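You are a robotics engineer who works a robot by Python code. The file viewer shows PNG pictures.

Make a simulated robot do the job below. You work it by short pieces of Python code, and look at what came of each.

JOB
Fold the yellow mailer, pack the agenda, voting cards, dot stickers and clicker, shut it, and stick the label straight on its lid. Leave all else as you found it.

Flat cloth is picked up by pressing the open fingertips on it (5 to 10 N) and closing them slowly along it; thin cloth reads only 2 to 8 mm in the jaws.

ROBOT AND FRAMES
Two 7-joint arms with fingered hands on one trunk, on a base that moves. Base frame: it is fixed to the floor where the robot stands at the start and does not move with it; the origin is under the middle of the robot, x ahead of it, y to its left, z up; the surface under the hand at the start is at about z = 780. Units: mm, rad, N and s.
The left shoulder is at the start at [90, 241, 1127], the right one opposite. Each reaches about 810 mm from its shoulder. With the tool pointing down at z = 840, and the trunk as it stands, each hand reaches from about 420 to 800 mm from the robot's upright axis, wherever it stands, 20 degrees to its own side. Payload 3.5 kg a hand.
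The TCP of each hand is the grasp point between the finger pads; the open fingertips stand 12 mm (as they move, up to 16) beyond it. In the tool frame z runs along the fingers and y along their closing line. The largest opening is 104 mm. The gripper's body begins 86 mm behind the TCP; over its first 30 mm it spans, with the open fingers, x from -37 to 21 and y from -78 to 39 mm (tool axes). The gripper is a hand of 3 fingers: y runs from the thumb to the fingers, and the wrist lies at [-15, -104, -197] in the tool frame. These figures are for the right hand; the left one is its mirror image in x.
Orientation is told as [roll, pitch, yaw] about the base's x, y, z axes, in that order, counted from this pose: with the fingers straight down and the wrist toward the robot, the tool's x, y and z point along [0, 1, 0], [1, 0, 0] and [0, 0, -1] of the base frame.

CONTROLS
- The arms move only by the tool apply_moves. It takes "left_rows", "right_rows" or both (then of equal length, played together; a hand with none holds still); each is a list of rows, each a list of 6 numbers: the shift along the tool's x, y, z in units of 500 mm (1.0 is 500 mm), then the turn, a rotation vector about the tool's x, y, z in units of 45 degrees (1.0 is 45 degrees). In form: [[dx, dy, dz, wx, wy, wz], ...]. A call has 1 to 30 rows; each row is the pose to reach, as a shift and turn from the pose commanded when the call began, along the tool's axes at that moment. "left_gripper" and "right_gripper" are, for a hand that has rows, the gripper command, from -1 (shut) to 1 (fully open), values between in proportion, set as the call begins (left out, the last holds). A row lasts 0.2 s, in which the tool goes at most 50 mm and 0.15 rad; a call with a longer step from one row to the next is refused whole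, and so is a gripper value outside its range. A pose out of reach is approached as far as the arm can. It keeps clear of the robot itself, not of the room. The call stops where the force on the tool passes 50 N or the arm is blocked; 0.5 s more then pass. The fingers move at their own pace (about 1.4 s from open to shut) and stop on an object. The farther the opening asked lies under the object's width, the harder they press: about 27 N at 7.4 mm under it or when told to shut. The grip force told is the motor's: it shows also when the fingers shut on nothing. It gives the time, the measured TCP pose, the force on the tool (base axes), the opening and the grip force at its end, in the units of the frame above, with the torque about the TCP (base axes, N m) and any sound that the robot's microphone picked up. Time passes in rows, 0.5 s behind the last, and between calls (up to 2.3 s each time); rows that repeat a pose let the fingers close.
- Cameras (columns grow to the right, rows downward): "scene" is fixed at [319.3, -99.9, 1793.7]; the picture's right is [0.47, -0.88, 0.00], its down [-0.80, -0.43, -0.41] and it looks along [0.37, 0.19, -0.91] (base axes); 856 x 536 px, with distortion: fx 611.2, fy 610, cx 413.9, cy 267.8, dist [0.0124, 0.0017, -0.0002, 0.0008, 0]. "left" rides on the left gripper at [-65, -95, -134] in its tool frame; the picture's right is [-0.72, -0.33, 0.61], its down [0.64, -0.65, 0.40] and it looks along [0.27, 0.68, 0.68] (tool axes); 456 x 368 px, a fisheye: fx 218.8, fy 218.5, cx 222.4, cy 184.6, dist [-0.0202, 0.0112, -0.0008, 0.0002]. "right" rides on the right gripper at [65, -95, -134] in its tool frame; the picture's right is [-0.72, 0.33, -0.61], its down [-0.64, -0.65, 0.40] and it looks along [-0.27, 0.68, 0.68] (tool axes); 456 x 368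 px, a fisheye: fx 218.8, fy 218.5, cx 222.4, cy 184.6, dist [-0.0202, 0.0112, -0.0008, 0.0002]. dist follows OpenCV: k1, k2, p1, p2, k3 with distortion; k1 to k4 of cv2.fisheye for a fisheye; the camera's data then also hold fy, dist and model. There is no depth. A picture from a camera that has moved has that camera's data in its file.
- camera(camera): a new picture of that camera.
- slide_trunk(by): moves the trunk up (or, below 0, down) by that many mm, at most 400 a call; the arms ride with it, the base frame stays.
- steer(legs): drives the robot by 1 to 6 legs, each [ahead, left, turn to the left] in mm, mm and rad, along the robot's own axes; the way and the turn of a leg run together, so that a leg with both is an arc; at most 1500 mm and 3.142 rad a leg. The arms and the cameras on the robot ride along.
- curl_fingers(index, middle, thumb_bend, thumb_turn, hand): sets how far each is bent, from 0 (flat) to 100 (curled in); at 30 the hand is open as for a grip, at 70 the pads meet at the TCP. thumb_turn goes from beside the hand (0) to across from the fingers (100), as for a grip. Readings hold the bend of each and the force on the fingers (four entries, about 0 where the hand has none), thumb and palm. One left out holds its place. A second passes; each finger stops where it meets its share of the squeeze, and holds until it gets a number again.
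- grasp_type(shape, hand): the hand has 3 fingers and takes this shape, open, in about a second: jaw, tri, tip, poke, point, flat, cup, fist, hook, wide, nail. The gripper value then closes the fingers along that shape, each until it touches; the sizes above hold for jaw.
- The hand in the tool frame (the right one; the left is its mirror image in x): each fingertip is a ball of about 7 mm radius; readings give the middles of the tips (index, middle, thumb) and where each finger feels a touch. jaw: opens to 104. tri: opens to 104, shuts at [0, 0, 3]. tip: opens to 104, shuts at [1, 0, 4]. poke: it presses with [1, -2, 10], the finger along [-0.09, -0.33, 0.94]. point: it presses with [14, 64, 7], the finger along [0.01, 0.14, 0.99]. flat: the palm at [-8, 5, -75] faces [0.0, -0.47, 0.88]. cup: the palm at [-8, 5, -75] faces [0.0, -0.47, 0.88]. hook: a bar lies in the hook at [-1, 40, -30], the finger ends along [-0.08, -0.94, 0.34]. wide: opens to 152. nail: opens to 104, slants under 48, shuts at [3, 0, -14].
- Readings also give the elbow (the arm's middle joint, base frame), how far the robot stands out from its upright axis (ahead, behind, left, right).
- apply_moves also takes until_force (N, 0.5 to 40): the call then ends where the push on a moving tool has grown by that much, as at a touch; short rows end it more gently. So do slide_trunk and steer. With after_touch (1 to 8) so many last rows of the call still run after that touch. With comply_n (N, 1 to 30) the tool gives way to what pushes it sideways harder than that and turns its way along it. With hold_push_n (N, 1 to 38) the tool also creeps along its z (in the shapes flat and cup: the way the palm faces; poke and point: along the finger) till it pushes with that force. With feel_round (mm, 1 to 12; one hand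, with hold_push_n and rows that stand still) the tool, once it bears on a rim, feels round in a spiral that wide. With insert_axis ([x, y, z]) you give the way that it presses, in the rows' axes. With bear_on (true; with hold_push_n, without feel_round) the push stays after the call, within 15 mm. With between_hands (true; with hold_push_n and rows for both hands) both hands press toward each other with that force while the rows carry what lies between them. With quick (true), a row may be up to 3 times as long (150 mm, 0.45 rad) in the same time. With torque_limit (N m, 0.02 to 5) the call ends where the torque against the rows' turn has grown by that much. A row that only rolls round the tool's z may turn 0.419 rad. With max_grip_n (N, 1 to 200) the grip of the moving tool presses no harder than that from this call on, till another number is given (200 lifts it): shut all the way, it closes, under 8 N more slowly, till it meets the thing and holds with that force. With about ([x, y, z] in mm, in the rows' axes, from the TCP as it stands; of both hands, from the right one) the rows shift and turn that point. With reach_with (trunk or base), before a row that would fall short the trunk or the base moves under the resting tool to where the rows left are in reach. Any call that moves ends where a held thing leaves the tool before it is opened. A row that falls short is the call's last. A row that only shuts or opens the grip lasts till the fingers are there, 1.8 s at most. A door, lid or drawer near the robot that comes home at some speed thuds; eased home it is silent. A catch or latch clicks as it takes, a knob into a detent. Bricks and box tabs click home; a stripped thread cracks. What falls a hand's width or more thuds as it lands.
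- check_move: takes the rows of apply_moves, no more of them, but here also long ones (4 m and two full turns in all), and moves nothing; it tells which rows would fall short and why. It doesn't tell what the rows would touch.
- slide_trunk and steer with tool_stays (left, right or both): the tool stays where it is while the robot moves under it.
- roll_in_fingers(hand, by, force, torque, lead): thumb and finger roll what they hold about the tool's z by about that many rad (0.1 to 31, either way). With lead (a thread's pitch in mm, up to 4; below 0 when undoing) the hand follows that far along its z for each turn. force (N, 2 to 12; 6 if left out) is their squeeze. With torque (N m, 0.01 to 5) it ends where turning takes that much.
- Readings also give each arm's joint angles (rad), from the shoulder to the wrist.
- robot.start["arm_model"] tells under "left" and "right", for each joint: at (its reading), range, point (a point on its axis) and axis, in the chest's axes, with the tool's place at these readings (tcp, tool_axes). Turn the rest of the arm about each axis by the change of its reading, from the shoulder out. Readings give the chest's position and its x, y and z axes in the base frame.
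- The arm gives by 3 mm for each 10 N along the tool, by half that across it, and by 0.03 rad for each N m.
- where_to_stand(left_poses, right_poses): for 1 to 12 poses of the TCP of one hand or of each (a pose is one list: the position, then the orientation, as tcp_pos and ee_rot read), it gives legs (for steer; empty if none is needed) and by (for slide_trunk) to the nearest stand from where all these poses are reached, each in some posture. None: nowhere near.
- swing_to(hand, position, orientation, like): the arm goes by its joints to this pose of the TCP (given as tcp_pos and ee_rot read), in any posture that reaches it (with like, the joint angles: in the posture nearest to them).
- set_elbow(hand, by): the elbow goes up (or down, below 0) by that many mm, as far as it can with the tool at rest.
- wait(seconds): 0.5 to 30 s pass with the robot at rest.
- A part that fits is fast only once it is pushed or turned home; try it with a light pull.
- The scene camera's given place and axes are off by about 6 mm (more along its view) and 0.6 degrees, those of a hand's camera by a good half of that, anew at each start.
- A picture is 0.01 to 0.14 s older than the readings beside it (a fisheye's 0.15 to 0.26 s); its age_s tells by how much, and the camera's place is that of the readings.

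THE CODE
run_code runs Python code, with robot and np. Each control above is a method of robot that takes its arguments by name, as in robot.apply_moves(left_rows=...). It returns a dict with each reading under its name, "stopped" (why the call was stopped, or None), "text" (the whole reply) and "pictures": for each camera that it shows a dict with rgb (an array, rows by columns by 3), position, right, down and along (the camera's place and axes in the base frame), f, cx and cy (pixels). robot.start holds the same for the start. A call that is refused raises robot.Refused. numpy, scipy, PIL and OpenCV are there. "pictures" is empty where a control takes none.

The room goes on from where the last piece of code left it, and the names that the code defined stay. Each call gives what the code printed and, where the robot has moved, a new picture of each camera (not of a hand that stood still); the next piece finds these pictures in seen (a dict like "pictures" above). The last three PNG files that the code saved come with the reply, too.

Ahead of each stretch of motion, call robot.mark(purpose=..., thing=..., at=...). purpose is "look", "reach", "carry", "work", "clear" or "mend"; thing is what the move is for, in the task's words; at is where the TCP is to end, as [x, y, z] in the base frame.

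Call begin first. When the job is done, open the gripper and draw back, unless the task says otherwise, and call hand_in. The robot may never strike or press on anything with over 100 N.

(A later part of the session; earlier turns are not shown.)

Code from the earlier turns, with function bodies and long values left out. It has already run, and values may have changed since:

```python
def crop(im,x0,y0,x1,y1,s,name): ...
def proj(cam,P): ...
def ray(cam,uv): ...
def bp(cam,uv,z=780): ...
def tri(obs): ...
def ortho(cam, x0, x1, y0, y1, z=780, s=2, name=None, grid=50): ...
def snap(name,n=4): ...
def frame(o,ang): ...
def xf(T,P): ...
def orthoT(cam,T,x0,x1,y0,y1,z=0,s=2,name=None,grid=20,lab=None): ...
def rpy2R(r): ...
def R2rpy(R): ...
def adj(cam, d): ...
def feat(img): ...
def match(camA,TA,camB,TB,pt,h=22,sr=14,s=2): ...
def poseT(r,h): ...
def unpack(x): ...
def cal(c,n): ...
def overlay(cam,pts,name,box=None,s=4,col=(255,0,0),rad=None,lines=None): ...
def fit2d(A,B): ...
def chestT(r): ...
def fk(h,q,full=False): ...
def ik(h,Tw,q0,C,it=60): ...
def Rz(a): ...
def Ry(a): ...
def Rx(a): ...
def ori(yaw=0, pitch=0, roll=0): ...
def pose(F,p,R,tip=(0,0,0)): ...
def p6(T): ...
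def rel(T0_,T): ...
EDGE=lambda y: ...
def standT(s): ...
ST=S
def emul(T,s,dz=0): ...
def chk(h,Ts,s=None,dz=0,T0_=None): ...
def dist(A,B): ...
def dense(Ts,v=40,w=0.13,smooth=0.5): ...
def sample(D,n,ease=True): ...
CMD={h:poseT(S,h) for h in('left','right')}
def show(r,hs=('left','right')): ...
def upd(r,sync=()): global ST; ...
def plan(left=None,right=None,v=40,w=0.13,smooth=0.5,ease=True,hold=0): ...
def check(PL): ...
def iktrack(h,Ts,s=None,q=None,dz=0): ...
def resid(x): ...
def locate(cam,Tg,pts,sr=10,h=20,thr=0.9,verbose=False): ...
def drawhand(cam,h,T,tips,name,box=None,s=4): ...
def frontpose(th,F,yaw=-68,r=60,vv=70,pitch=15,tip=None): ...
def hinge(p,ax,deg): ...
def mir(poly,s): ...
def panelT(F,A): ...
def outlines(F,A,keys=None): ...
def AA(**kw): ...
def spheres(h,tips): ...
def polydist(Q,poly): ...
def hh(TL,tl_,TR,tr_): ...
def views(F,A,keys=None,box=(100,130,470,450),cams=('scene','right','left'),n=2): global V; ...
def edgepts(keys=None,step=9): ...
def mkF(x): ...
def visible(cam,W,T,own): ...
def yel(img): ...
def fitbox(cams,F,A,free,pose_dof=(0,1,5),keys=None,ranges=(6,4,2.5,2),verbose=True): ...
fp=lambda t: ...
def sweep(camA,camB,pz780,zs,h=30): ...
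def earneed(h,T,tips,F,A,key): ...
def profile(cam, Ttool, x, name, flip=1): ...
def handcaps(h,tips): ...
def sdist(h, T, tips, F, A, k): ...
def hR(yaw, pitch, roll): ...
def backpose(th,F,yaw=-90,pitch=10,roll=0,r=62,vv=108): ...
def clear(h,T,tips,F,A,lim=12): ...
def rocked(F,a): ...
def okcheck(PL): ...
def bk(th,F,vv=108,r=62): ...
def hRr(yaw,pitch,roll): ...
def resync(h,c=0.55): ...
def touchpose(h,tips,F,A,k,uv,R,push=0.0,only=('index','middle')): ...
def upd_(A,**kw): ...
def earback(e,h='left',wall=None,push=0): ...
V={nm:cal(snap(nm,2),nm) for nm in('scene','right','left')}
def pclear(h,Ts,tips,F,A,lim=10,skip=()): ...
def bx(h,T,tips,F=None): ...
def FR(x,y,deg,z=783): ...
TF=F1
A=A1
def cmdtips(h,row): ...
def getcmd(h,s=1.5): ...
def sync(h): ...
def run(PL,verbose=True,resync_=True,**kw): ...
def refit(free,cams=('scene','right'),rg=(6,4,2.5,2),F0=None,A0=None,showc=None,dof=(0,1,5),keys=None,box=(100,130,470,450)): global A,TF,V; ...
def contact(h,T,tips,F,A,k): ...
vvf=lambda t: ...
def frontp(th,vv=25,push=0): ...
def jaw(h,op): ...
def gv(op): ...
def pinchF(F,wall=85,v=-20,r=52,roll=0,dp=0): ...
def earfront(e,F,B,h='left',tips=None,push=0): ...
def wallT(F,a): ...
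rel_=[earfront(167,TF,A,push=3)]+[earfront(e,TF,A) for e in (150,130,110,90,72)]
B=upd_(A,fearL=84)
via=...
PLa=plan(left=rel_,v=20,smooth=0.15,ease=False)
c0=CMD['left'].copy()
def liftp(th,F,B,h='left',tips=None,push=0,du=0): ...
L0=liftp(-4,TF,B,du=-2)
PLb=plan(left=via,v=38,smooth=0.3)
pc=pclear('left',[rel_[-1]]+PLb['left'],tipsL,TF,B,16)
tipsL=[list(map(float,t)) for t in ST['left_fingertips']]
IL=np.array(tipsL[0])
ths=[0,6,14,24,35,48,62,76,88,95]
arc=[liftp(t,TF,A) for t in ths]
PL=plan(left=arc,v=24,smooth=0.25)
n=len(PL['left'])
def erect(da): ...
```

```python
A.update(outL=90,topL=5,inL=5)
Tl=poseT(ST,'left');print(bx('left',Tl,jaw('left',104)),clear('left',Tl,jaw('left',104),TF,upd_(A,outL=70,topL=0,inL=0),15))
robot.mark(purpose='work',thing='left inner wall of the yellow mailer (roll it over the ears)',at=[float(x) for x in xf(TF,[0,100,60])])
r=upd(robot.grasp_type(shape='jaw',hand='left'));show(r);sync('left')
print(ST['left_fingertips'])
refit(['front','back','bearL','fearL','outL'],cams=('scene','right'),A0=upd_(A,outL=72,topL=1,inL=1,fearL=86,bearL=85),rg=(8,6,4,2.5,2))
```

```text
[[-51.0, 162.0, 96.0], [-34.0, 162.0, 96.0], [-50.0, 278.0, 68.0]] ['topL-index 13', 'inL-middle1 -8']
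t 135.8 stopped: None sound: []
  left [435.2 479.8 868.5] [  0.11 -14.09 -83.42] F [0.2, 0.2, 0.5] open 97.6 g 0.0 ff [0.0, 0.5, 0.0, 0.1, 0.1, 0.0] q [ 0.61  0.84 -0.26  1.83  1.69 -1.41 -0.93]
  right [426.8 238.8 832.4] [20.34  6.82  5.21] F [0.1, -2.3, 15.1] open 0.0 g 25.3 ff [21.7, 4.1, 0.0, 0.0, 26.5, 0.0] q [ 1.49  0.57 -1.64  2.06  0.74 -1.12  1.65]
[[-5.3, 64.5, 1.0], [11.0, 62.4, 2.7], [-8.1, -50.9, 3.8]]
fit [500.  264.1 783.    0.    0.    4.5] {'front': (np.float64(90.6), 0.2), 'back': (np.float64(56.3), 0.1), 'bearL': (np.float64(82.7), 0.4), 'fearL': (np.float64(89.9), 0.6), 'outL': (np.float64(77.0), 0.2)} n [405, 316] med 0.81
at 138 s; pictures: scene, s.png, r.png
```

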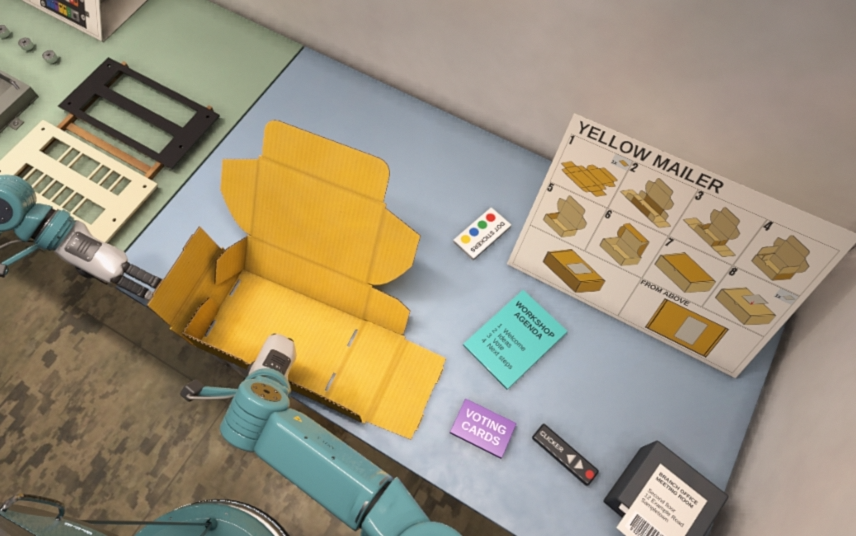

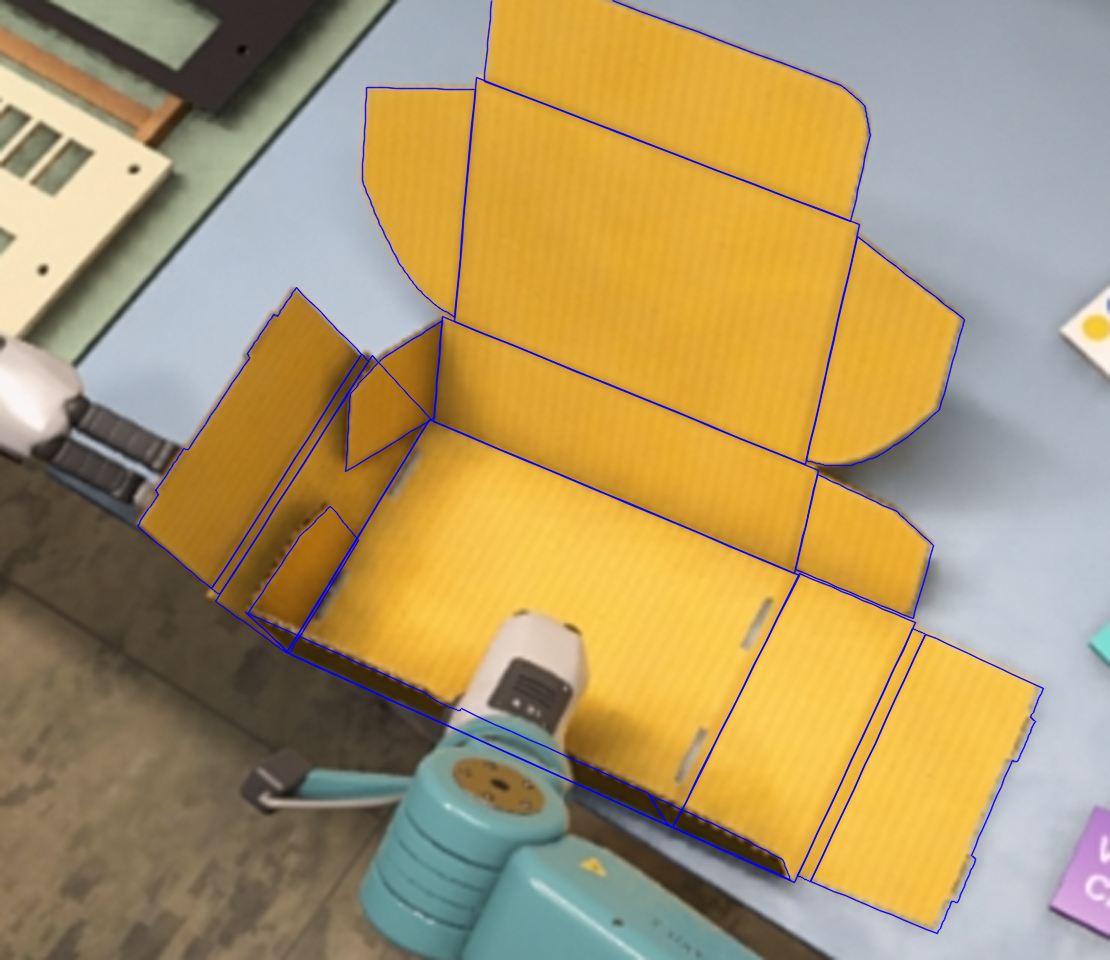

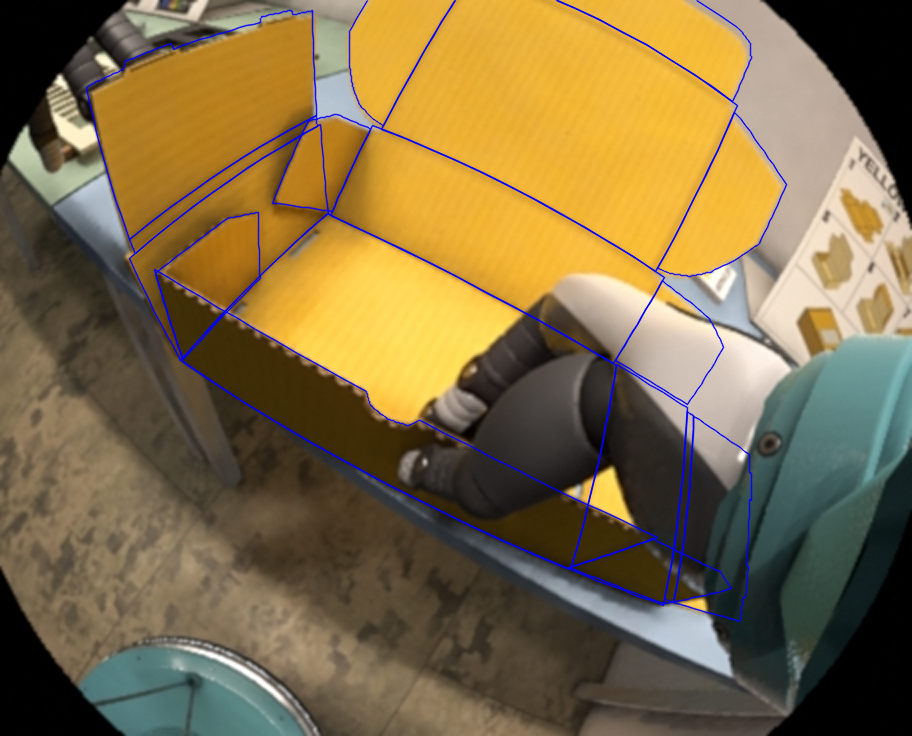

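```python
def jaw(h,op):
    m=1 if h=='right' else -1;y=7+op/2
    return [[6*m,y-1.5,np.interp(op,[0,50,104],[4,4.4,2.5])],[-11*m,y+0.5,4],[0,-y-1,2.7]]
def foldp(phi,op,pitch,d,u,F,h='left',c2=0,push=0,out=90):
    s=1 if h=='left' else -1;n='L' if s>0 else 'R';B=upd_(A);B['out'+n]=out;B['top'+n]=phi;B['in'+n]=c2
    return touchpose(h,jaw(h,op),F,B,'in'+n,(u,s*(198+d)),ori(-90*s,pitch),push),B
for phi,pitch,d,u in ((0,34,58,-28),(15,38,60,-22),(30,38,60,-16),(45,38,58,-10),(60,38,56,-5),(75,38,54,0),(85,38,52,0),(90,38,52,0)):
    T,Bq=foldp(phi,63,pitch,d,u,TF)
    print(phi,contact('left',T,jaw('left',63),TF,Bq,'inL'),clear('left',T,jaw('left',63),TF,Bq,16),bx('left',T,jaw('left',63)),hh(T,jaw('left',63),poseT(ST,'right'),ST['right_fingertips']))
```

```text
0 ('middle', [-19.0, 257.0, -10.0], 1.2) ['inL-middle 1'] [[-36.0, 136.0, 131.0], [-19.0, 134.0, 133.0], [-31.0, 200.0, 90.0]] ('index', 'index1', 153)
15 ('middle', [-13.0, 259.0, -10.0], 1.2) ['inL-middle 1'] [[-30.0, 120.0, 134.0], [-13.0, 118.0, 135.0], [-25.0, 181.0, 88.0]] ('index', 'palm', 137)
30 ('middle', [-7.0, 259.0, -10.0], 1.2) ['inL-middle 1'] [[-24.0, 104.0, 131.0], [-7.0, 102.0, 132.0], [-19.0, 165.0, 85.0]] ('index', 'palm', 122)
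45 ('middle', [-1.0, 257.0, -10.0], 1.2) ['inL-middle 1'] [[-18.0, 91.0, 122.0], [-1.0, 90.0, 123.0], [-13.0, 152.0, 76.0]] ('index', 'palm', 110)
60 ('index', [-14.0, 253.0, -10.0], 1.2) ['fearL-thumb 12', 'outL-thumb 8', 'topL-thumb 12', 'inL-index 1'] [[-14.0, 82.0, 110.0], [3.0, 80.0, 112.0], [-8.0, 143.0, 64.0]] ('index', 'index1', 101)
75 ('index', [-8.0, 251.0, -10.0], 1.2) ['fearL-thumb 5', 'bearL-thumb 15', 'outL-thumb 2', 'topL-thumb 15', 'inL-index 1'] [[-8.0, 75.0, 98.0], [9.0, 74.0, 99.0], [-3.0, 136.0, 52.0]] ('index', 'index1', 95)
85 ('index', [-8.0, 249.0, -10.0], 1.2) ['fearL-thumb 4', 'bearL-thumb 14', 'outL-thumb 1', 'inL-index 1'] [[-8.0, 74.0, 89.0], [9.0, 72.0, 90.0], [-3.0, 135.0, 43.0]] ('index', 'index1', 93)
90 ('index', [-8.0, 249.0, -10.0], 1.2) ['fearL-thumb 3', 'bearL-thumb 14', 'outL-thumb -0', 'inL-index 1'] [[-8.0, 73.0, 84.0], [9.0, 71.0, 85.0], [-3.0, 134.0, 38.0]] ('index', 'index1', 92)
at 138 s; pictures: none, as the robot has not moved
```

```python
OP=66
way=[foldp(*a,TF)[0] for a in ((0,OP,30,56,-30),(15,OP,37,60,-22),(30,OP,38,60,-16),(45,OP,38,58,-10),(60,OP,38,56,-5),(78,OP,38,54,0))]
PL=plan(left=way,v=16,w=0.07,smooth=0.4)
if okcheck(PL):
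    r=run(PL,left_gripper=gv(OP))
    show(ST,['right']);print(ST['left_fingertips'],bx('left',poseT(ST,'left'),ST['left_fingertips']))
    refit(['front','back','bearL','fearL','outL','topL'],cams=('scene','right'),A0=upd_(A,outL=90,topL=74,inL=0,fearL=90,bearL=120),rg=(8,6,4,2.5,2))
```

```text
left 12 every row is in reach
!! off by left [7.85 0.01]
t 142.5 stopped: None sound: []
  left [485.4 365.5 862.3] [  0.52 -38.33 -86.  ] F [-3.3, 3.5, 6.8] open 66.5 g 0.1 ff [0.2, 6.2, 0.1, 0.0, 1.1, 0.1] q [ 0.67  0.48 -0.3   1.51  1.8  -1.31 -1.21]
t 142.5 stopped: None sound: []
  right [426.8 238.9 832.4] [20.34  6.7   5.1 ] F [0.2, -2.3, 13.9] open 0.0 g 24.9 ff [23.9, 3.1, 0.0, 0.0, 26.6, 0.1] q [ 1.48  0.57 -1.64  2.06  0.74 -1.12  1.65]
[[-5.6, 40.4, 3.7], [11.4, 41.1, 3.2], [0.5, -42.1, 3.8]] [[-12.0, 68.0, 101.0], [5.0, 68.0, 102.0], [-6.0, 133.0, 50.0]]
fit [500.  266.9 783.    0.    0.    4.4] {'front': (np.float64(90.0), 0.2), 'back': (np.float64(57.5), 0.2), 'bearL': (np.float64(122.2), 0.9), 'fearL': (np.float64(97.0), 1.6), 'outL': (np.float64(91.5), 0.3), 'topL': (np.float64(68.2), 0.5)} n [390, 264] med 0.87
at 143 s; pictures: scene, left, s.png, r.png
```

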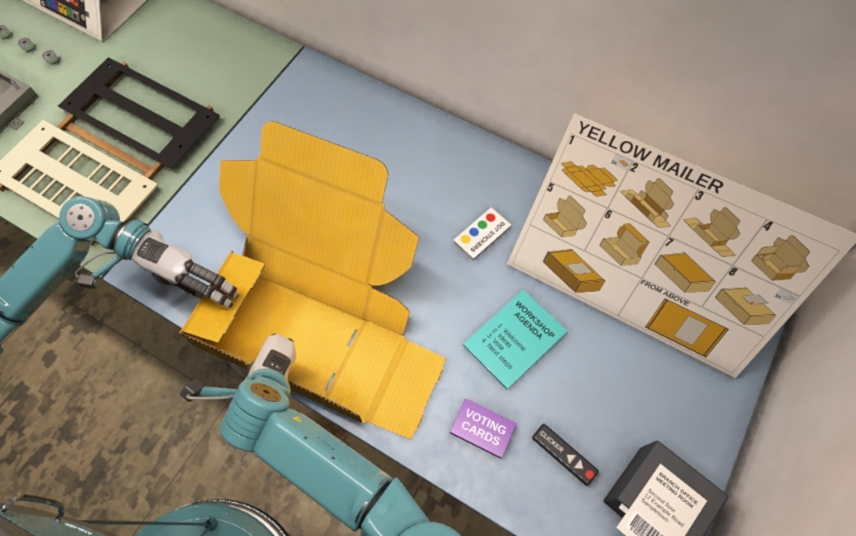

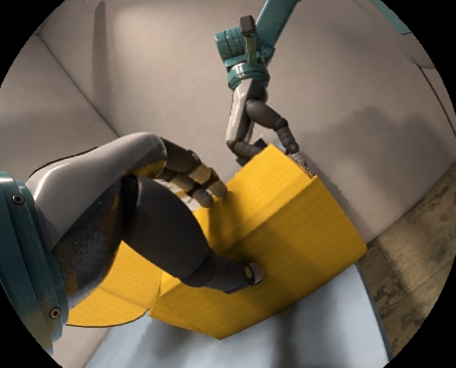

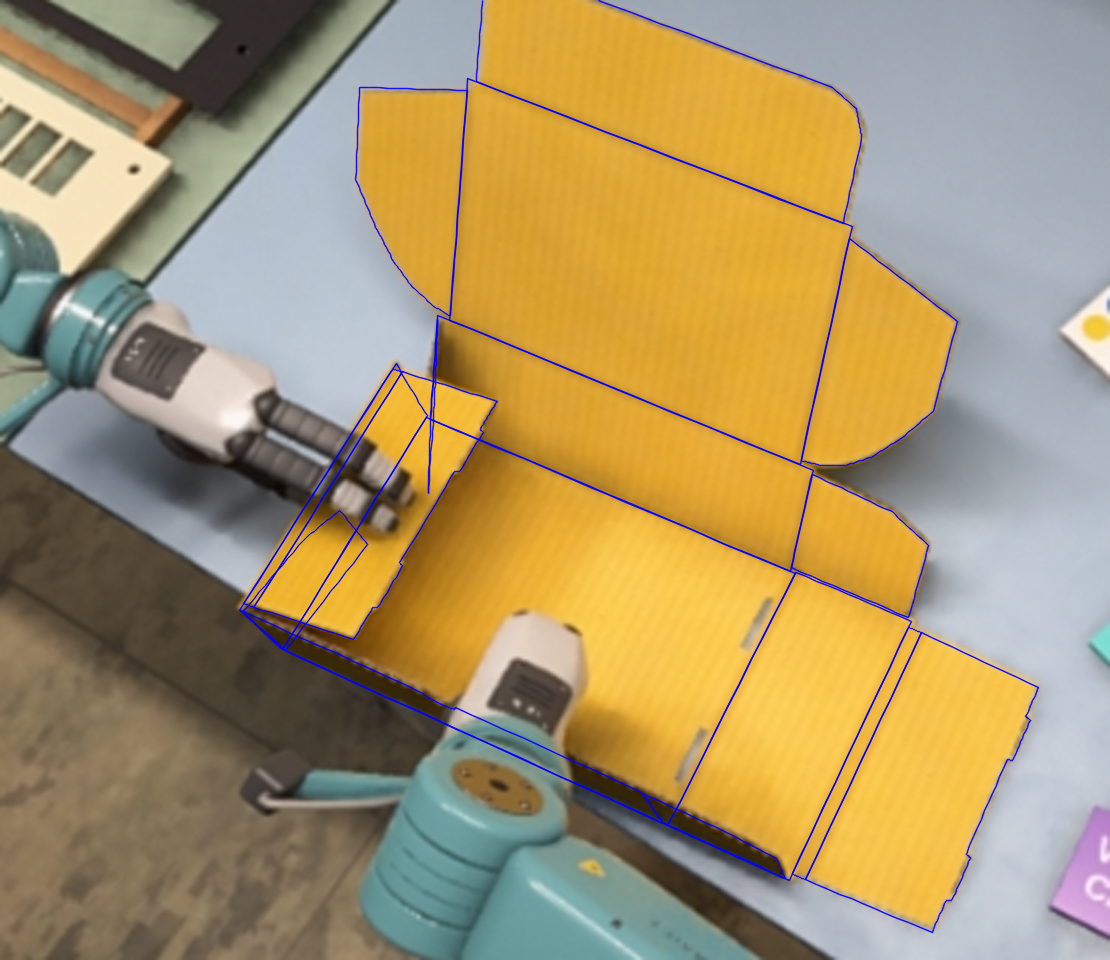

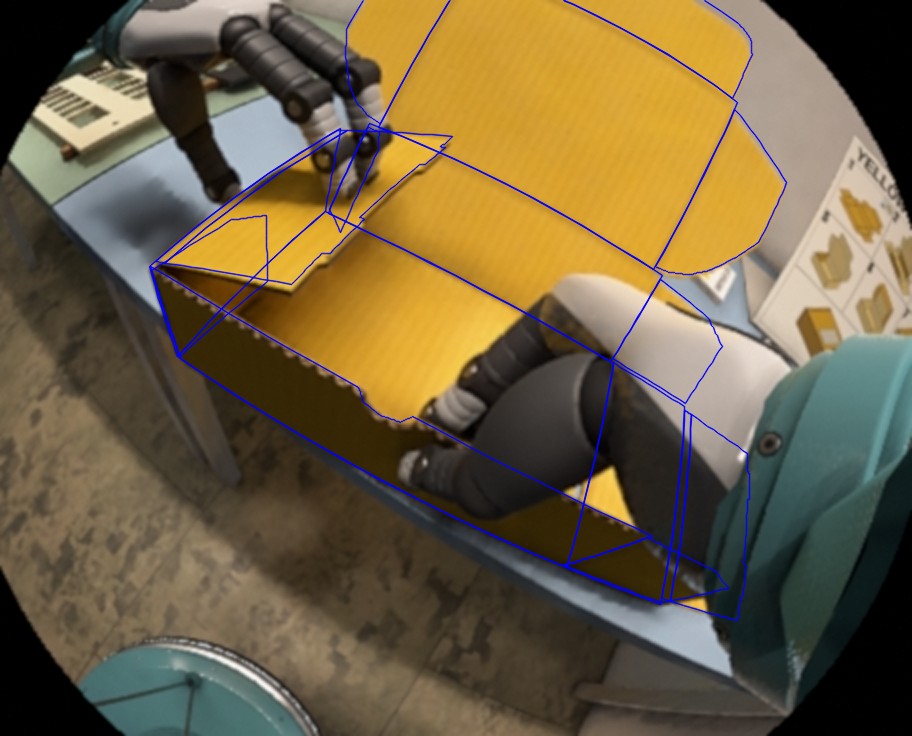

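```python
A.update(fearL=90,outL=90.5,topL=70,inL=0)
sync('right')
OPR=70;tR=jaw('right',OPR)
def hookp(b,F,v=60,dz=-17,du=11,pitch=None,r=302):
    a=np.radians(b);e=np.array([80+r*np.cos(a),v,r*np.sin(a)])
    pitch=np.interp(b,[55,95],[24,16]) if pitch is None else pitch
    return pose(F,e+[du,0,dz],ori(6,pitch,8),np.mean(tR[:2],0))
T1=CMD['right'].copy();T1[2,3]+=10
T2=CMD['right'].copy();T2[2,3]+=62
way=[T1,T2,pose(TF,[20,10,215],ori(4,14,14)),hookp(57,TF,dz=28,du=-30),hookp(57,TF,dz=20,du=16),hookp(57,TF,du=18)]
PL=plan(right=way,smooth=0.3)
print(okcheck(PL),pclear('right',PL['right'][2:],tR,TF,A,20))
print(min(hh(poseT(ST,'left'),ST['left_fingertips'],b,tR)[2] for b in PL['right']))
for b in (57,70,80,92,98):
    T=hookp(b,TF);print(b,clear('right',T,tR,TF,upd_(A,back=b),25),hh(poseT(ST,'left'),ST['left_fingertips'],T,tR))
iktrack('right',[way[2],way[3],way[5],hookp(75,TF),hookp(95,TF)])
```

```text
right 13 every row is in reach
True {'tuck-middle': (12.0, 0.87), 'tuck-index': (4.0, 0.91), 'lid-thumb': (13.0, 1.0)}
63
57 ['lid-thumb 21', 'tuck-index -4'] ('palm', 'cam', 134)
70 ['tuck-index -3'] ('middle1', 'thumb', 130)
80 ['tuck-index -3'] ('middle1', 'thumb', 109)
92 ['tuck-index -2'] ('middle1', 'thumb', 101)
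98 ['tuck-index -3'] ('middle1', 'thumb', 105)
    [ 1.79  0.41 -1.51  1.92  0.77 -1.23  1.51] 0 0.0 elbow [ 329.  -79. 1137.] wrist [ 383.  195. 1155.]
    [ 1.86  0.01 -1.52  1.11  0.8  -0.94  1.15] 0 0.0 elbow [ 346.   38. 1159.] wrist [ 507.  265. 1187.]
    [ 1.78 -0.15 -1.53  0.69  0.86 -0.72  0.95] 0 0.0 elbow [ 341.   88. 1133.] wrist [ 555.  269. 1142.]
    [ 1.88  0.09 -1.51  1.34  0.82 -1.08  1.24] 0 0.0 elbow [ 345.   14. 1165.] wrist [ 470.  263. 1193.]
    [ 1.94  0.2  -1.47  1.77  0.88 -1.35  1.45] 0 0.0 elbow [ 339.  -19. 1183.] wrist [ 376.  257. 1216.]
at 143 s; pictures: scene
```

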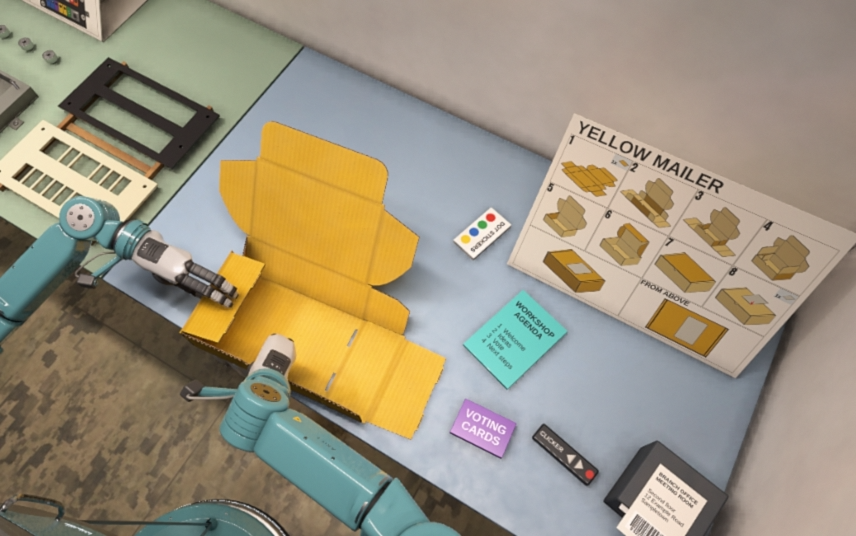

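```python
F_,A_=fitbox([V['scene'],V['right']],TF,A,['back','lid','tuck'],ranges=(4,2.5,2))
e=xf(np.linalg.inv(TF)@panelT(F_,A_)['tuck'],[382,45,0]);print(e, xf(np.linalg.inv(TF)@panelT(TF,A)['tuck'],[382,45,0]))
be=np.degrees(np.arctan2(e[2],e[0]-80));print(be)
way=[T1,T2,pose(TF,[20,5,215],ori(4,14,14)),hookp(be,TF,45,dz=30,du=-30),hookp(be,TF,45,dz=22,du=22),hookp(be,TF,45,dz=-19,du=24)]
PL=plan(right=way,smooth=0.3)
pc=pclear('right',PL['right'][2:],tR,F_,A_,20);print(pc)
robot.mark(purpose='reach',thing='lid and back wall of the yellow mailer (to stand them upright)',at=[float(x) for x in way[-1][:3,3]])
if okcheck(PL) and min(v[0] for v in pc.values())>3:
    r=run(PL,right_gripper=gv(OPR))
    show(ST,['left']);print(bx('right',poseT(ST,'right'),ST['right_fingertips']))
    refit(['front','back','lid','outL','topL'],cams=('scene','right','left'),rg=(6,4,2.5,2))
```

```text
fit [500.  266.4 783.    0.    0.    4.4] {'back': (np.float64(56.9), 0.4), 'lid': (np.float64(-0.1), 0.7), 'tuck': (np.float64(4.0), 1.2)} n [390, 268] med 0.79
[240.75  44.73 255.42] [242.36  45.   254.64]
57.8153845586316
{'tuck-middle': (14.0, 0.88), 'tuck-index': (8.0, 1.0), 'lid-thumb': (14.0, 1.0)}
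right 13 every row is in reach
t 146.1 stopped: None sound: []
  right [ 721.   326.2 1006.7] [  7.91 -23.26  10.66] F [-0.5, -0.2, -0.5] open 72.0 g 0.1 ff [0.0, 0.1, 0.1, 0.0, 0.0, 0.1] q [ 1.79 -0.11 -1.54  0.73  0.89 -0.72  0.94]
t 146.1 stopped: None sound: []
  left [488.3 364.6 860.4] [  0.17 -38.16 -85.66] F [-0.2, -0.2, 2.3] open 65.0 g 0.0 ff [0.1, 2.9, 0.0, 0.0, 0.0, 0.0] q [ 0.67  0.48 -0.3   1.51  1.79 -1.3  -1.2 ]
[[263.0, 53.0, 237.0], [266.0, 35.0, 235.0], [186.0, 38.0, 204.0]]
fit [500.1 264.1 783.    0.    0.    3.3] {'front': (np.float64(88.9), 0.3), 'back': (np.float64(57.2), 0.5), 'lid': (np.float64(1.6), 0.7), 'outL': (np.float64(91.8), 0.2), 'topL': (np.float64(71.7), 0.5)} n [270, 21, 178] med 0.67
at 146 s; pictures: scene, right, left, s.png, r.png, l.png
```

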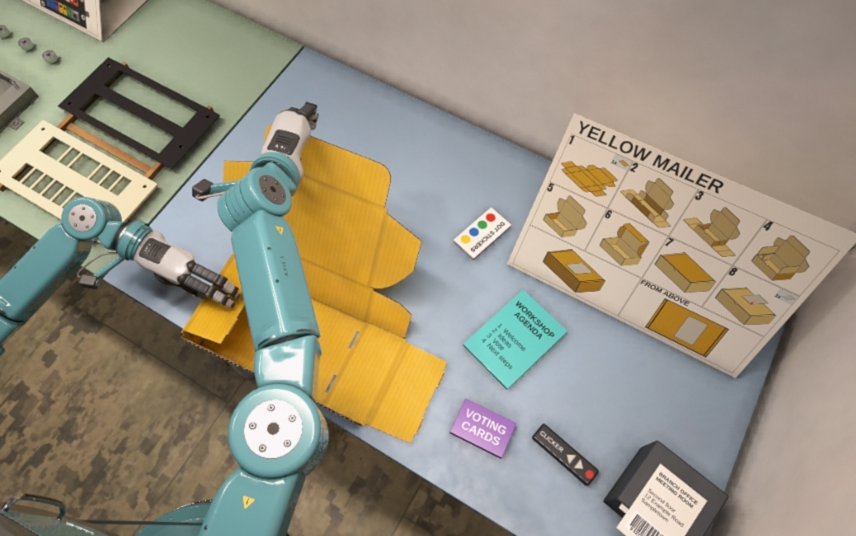

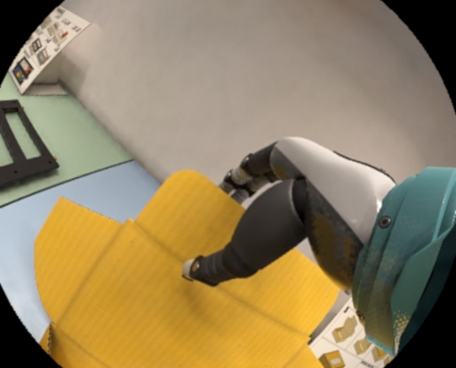

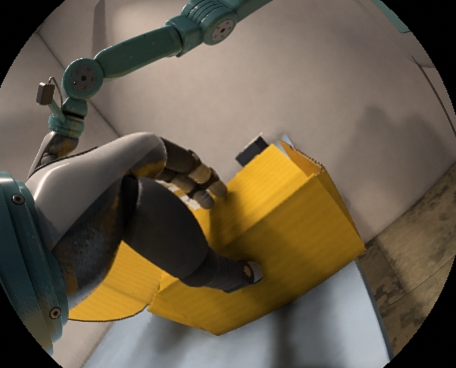

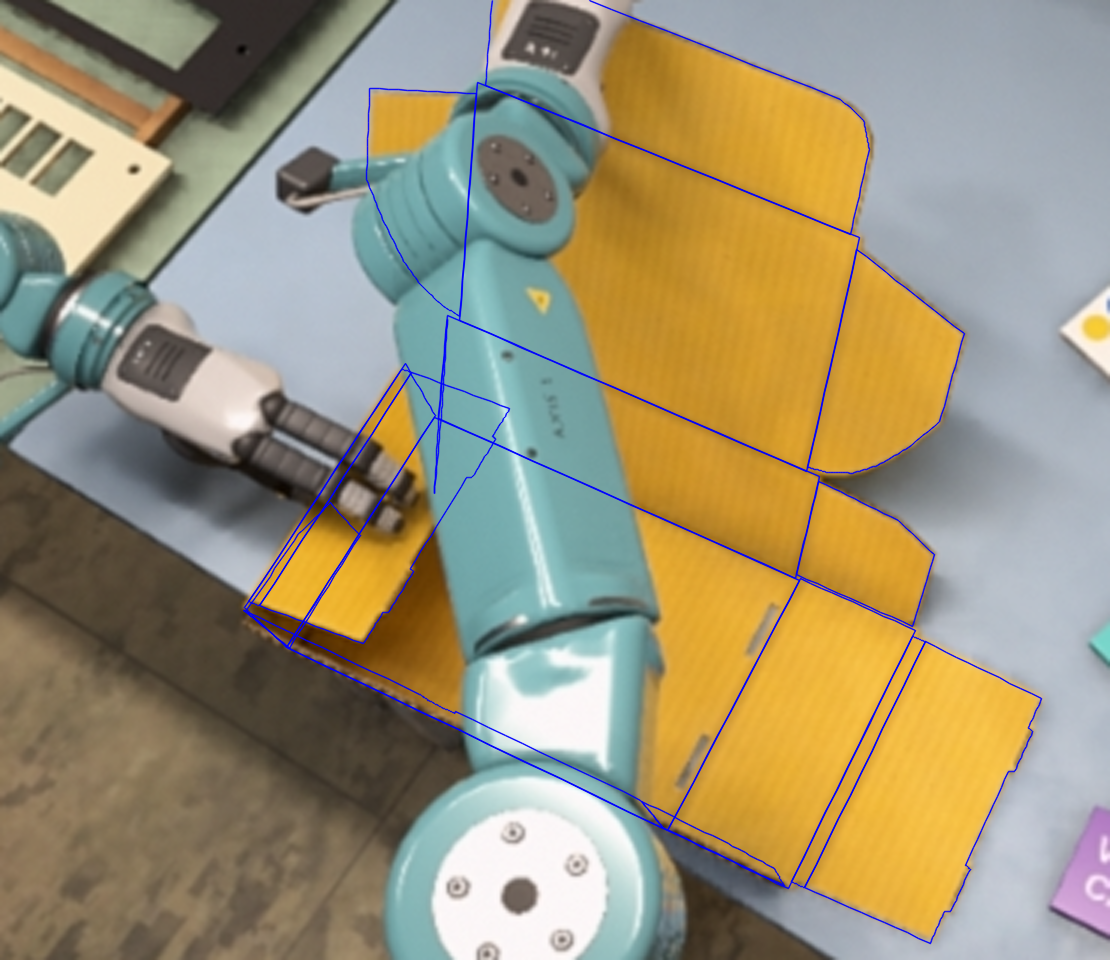

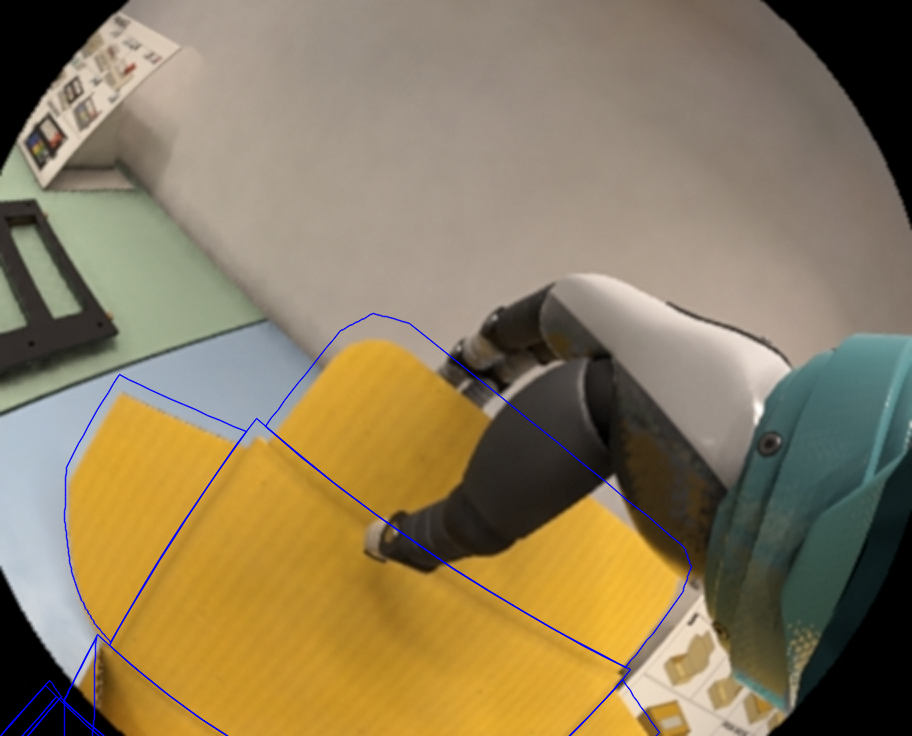

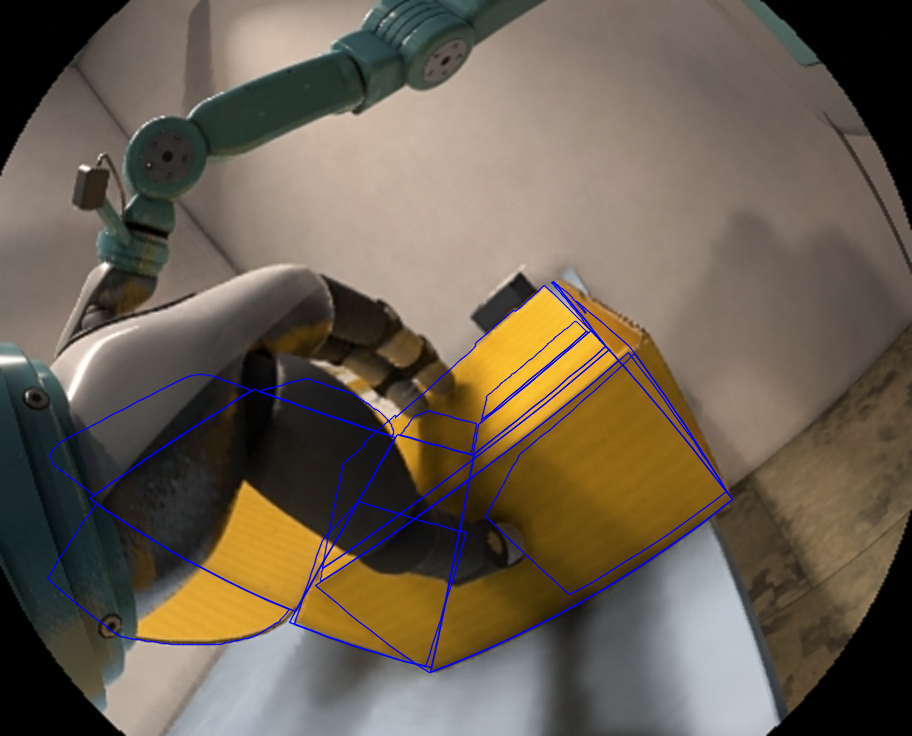

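```python
sync('left')
bs=[57,61,66,72,78,84,89,93]
wayR=[hookp(b,TF,45,dz=-23,du=np.interp(b,[57,61],[17,14])) for b in bs]
PL=plan(right=wayR,v=20,smooth=0.3);n=len(PL['right'])
T92=foldp(90,OP,38,54,0,TF)[0]
Dl=dense([CMD['left'],T92]);Sl=sample(Dl,4,False)
PL['left']=[CMD['left']]*(n-4)+Sl
print(n,bx('left',T92,jaw('left',OP)))
robot.mark(purpose='work',thing='back wall of the yellow mailer (stand it upright)',at=[float(x) for x in wayR[-1][:3,3]])
if okcheck(PL):
    r=run(PL)
    print(bx('right',poseT(ST,'right'),ST['right_fingertips']),bx('left',poseT(ST,'left'),ST['left_fingertips']))
    refit(['front','back','lid','outL','topL'],cams=('scene','right','left'),A0=upd_(A,front=87,back=89,lid=4,topL=86,bearL=90),rg=(6,4,2.5,2),showc=('scene','left'))
```

```text
12 [[-8.0, 71.0, 84.0], [9.0, 69.0, 85.0], [-3.0, 134.0, 36.0]]
right 12 every row is in reach
left 12 every row is in reach
t 149.0 stopped: None sound: []
  right [ 534.7  307.5 1053.1] [  8.02 -16.44   9.05] F [0.4, 0.9, -0.8] open 72.1 g 0.0 ff [0.2, 0.1, 0.0, 0.0, 0.1, 0.0] q [ 1.91  0.25 -1.48  1.76  0.85 -1.32  1.43]
  left [492.3 366.8 846.8] [  0.   -37.93 -86.8 ] F [-0.7, -0.1, 2.3] open 65.0 g 0.0 ff [0.2, 1.9, 0.0, 0.1, 0.0, 0.0] q [ 0.69  0.46 -0.31  1.42  1.8  -1.33 -1.28]
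[[77.0, 53.0, 280.0], [79.0, 34.0, 276.0], [-3.0, 37.0, 255.0]] [[-8.0, 69.0, 86.0], [10.0, 68.0, 86.0], [-2.0, 133.0, 36.0]]
fit [498.7 264.3 783.    0.    0.    3.6] {'front': (np.float64(85.7), 0.3), 'back': (np.float64(91.5), 0.2), 'lid': (np.float64(1.5), 0.3), 'outL': (np.float64(91.6), 0.3), 'topL': (np.float64(82.0), 0.5)} n [240, 287, 255] med 1.16
at 149 s; pictures: scene, right, left, s.png, l.png
```

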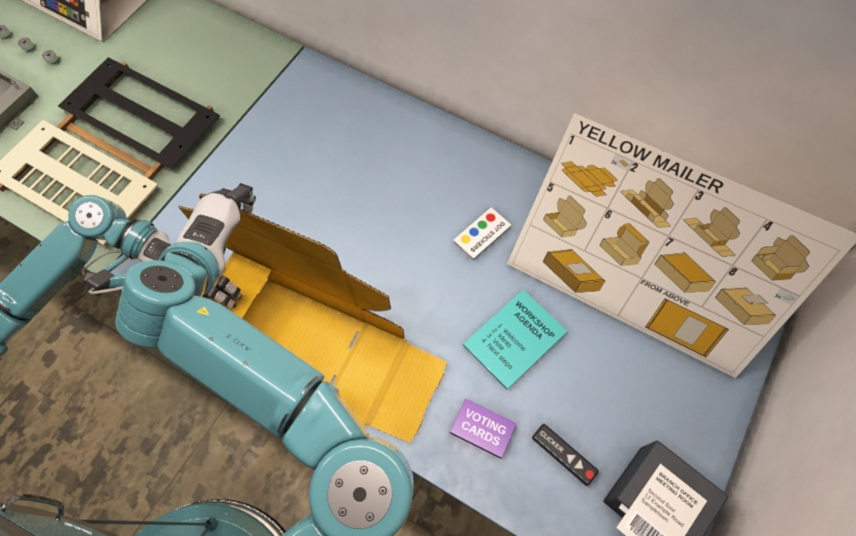

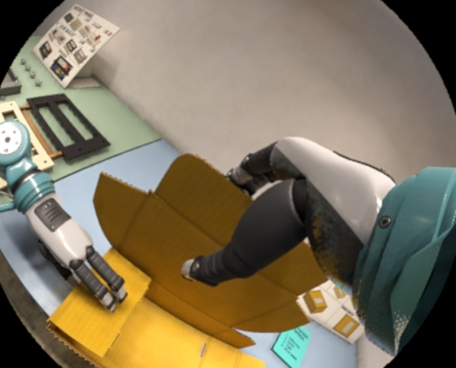

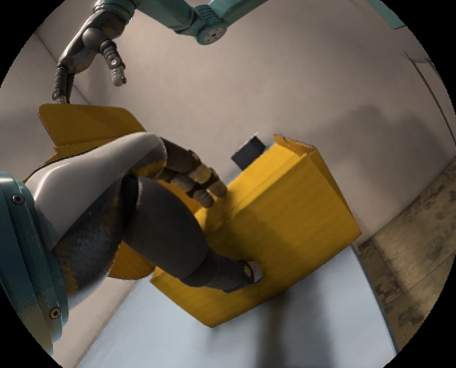

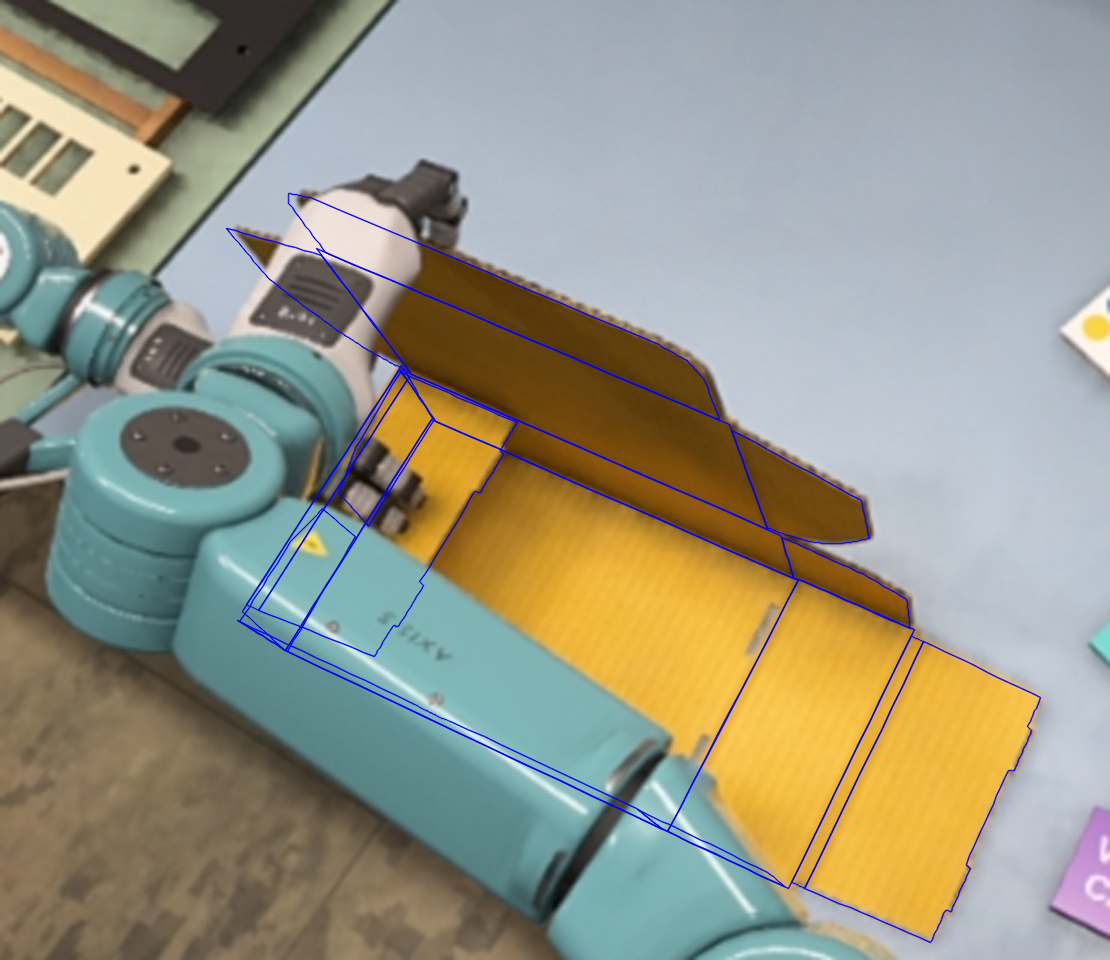

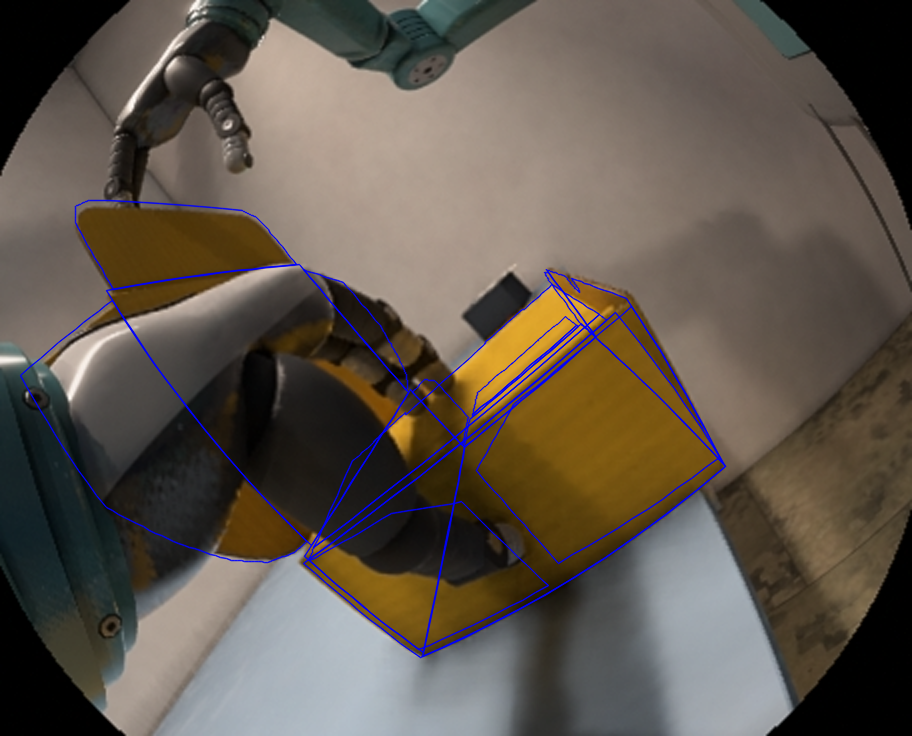

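```python
def rollp(Phi,op,pitch,F,h='left',d2=46,u=0,push=0):
    s=1 if h=='left' else -1;a=np.radians(Phi)
    p=np.array([116-d2*np.sin(a),74+d2*np.cos(a)])+(8.5-push)*np.array([np.cos(a),np.sin(a)])
    return pose(F,[u,s*p[0],p[1]],ori(-90*s,pitch),np.mean(jaw(h,op)[:2],0))
wayL=[rollp(98,OP,33,TF),rollp(112,OP,23,TF),rollp(128,OP,12,TF,push=2)]
for T in wayL: print(bx('left',T,jaw('left',OP)),hh(T,jaw('left',OP),poseT(ST,'right'),tR),clear('left',T,jaw('left',OP),TF,upd_(A,topL=90,inL=30),20))
Tend=pose(TF,[0,119,31],ori(-90,-2));print(hh(Tend,jaw('left',10),poseT(ST,'right'),tR),clear('left',Tend,jaw('left',10),TF,upd_(A,topL=90,inL=90),30))
Rease=CMD['right'].copy();Rease[:3,3]+=TF[:3,0]*12
PL=plan(left=wayL,v=14,w=0.08,smooth=0.3)
PL['left']=[CMD['left']]*2+PL['left'];PL['right']=[Rease]*len(PL['left'])
robot.mark(purpose='work',thing='left inner wall of the yellow mailer (roll it down till the tabs click)',at=[float(x) for x in Tend[:3,3]])
if okcheck(PL):
    r=run(PL)
    print(bx('left',poseT(ST,'left'),ST['left_fingertips']))
    refit(['front','back','lid','outL','inL'],cams=('scene','right','left'),A0=upd_(A,front=87,back=89,lid=1,topL=90,inL=35),rg=(6,4,2.5,2),showc=('left',))
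    crop(V['right']['rgb'],20,200,230,368,5,'r.png')
```

```text
[[-8.0, 70.0, 76.0], [9.0, 68.0, 76.0], [-3.0, 137.0, 33.0]] ('middle1', 'thumb', 121) ['fearL-thumb 7', 'bearL-thumb 8', 'outL-thumb 4', 'inL-index 15']
[[-8.0, 71.0, 64.0], [9.0, 69.0, 65.0], [-2.0, 145.0, 34.0]] ('palm', 'thumb', 117) ['fearL-thumb 14', 'bearL-thumb 15', 'outL-thumb 12', 'inL-index 5']
[[-8.0, 77.0, 51.0], [9.0, 75.0, 51.0], [-3.0, 155.0, 35.0]] ('palm', 'thumb', 117) ['inL-middle -8']
('wrist', 'thumb', 117) ['base-index 19', 'fearL-thumb 3', 'bearL-thumb 2', 'outL-thumb -1', 'topL-thumb1 11', 'inL-index -2', 'wingL-wrist 18', 'table-index 22']
left 9 every row is in reach
right 9 every row is in reach
t 151.1 stopped: None sound: []
  left [489.4 378.8 830.2] [  0.23 -12.32 -86.17] F [1.1, -1.5, 2.7] open 66.3 g 0.1 ff [0.7, 2.6, 0.0, 0.0, 0.0, 0.1] q [ 0.85  0.55 -0.55  1.58  1.48 -1.36 -0.93]
  right [ 548.5  308.5 1053.9] [  8.08 -16.39   9.22] F [0.7, -0.3, -0.2] open 72.1 g 0.0 ff [0.0, 0.0, 0.1, 0.1, 0.1, 0.0] q [ 1.93  0.24 -1.5   1.71  0.87 -1.28  1.4 ]
[[-7.0, 74.0, 52.0], [9.0, 76.0, 51.0], [-2.0, 154.0, 35.0]]
fit [499.1 263.8 783.    0.    0.    3.8] {'front': (np.float64(89.2), 0.3), 'back': (np.float64(89.7), 0.2), 'lid': (np.float64(0.9), 0.2), 'outL': (np.float64(90.0), 0.3), 'inL': (np.float64(37.4), 1.0)} n [280, 299, 284] med 0.65
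at 151 s; pictures: scene, right, left, l.png, r.png
```

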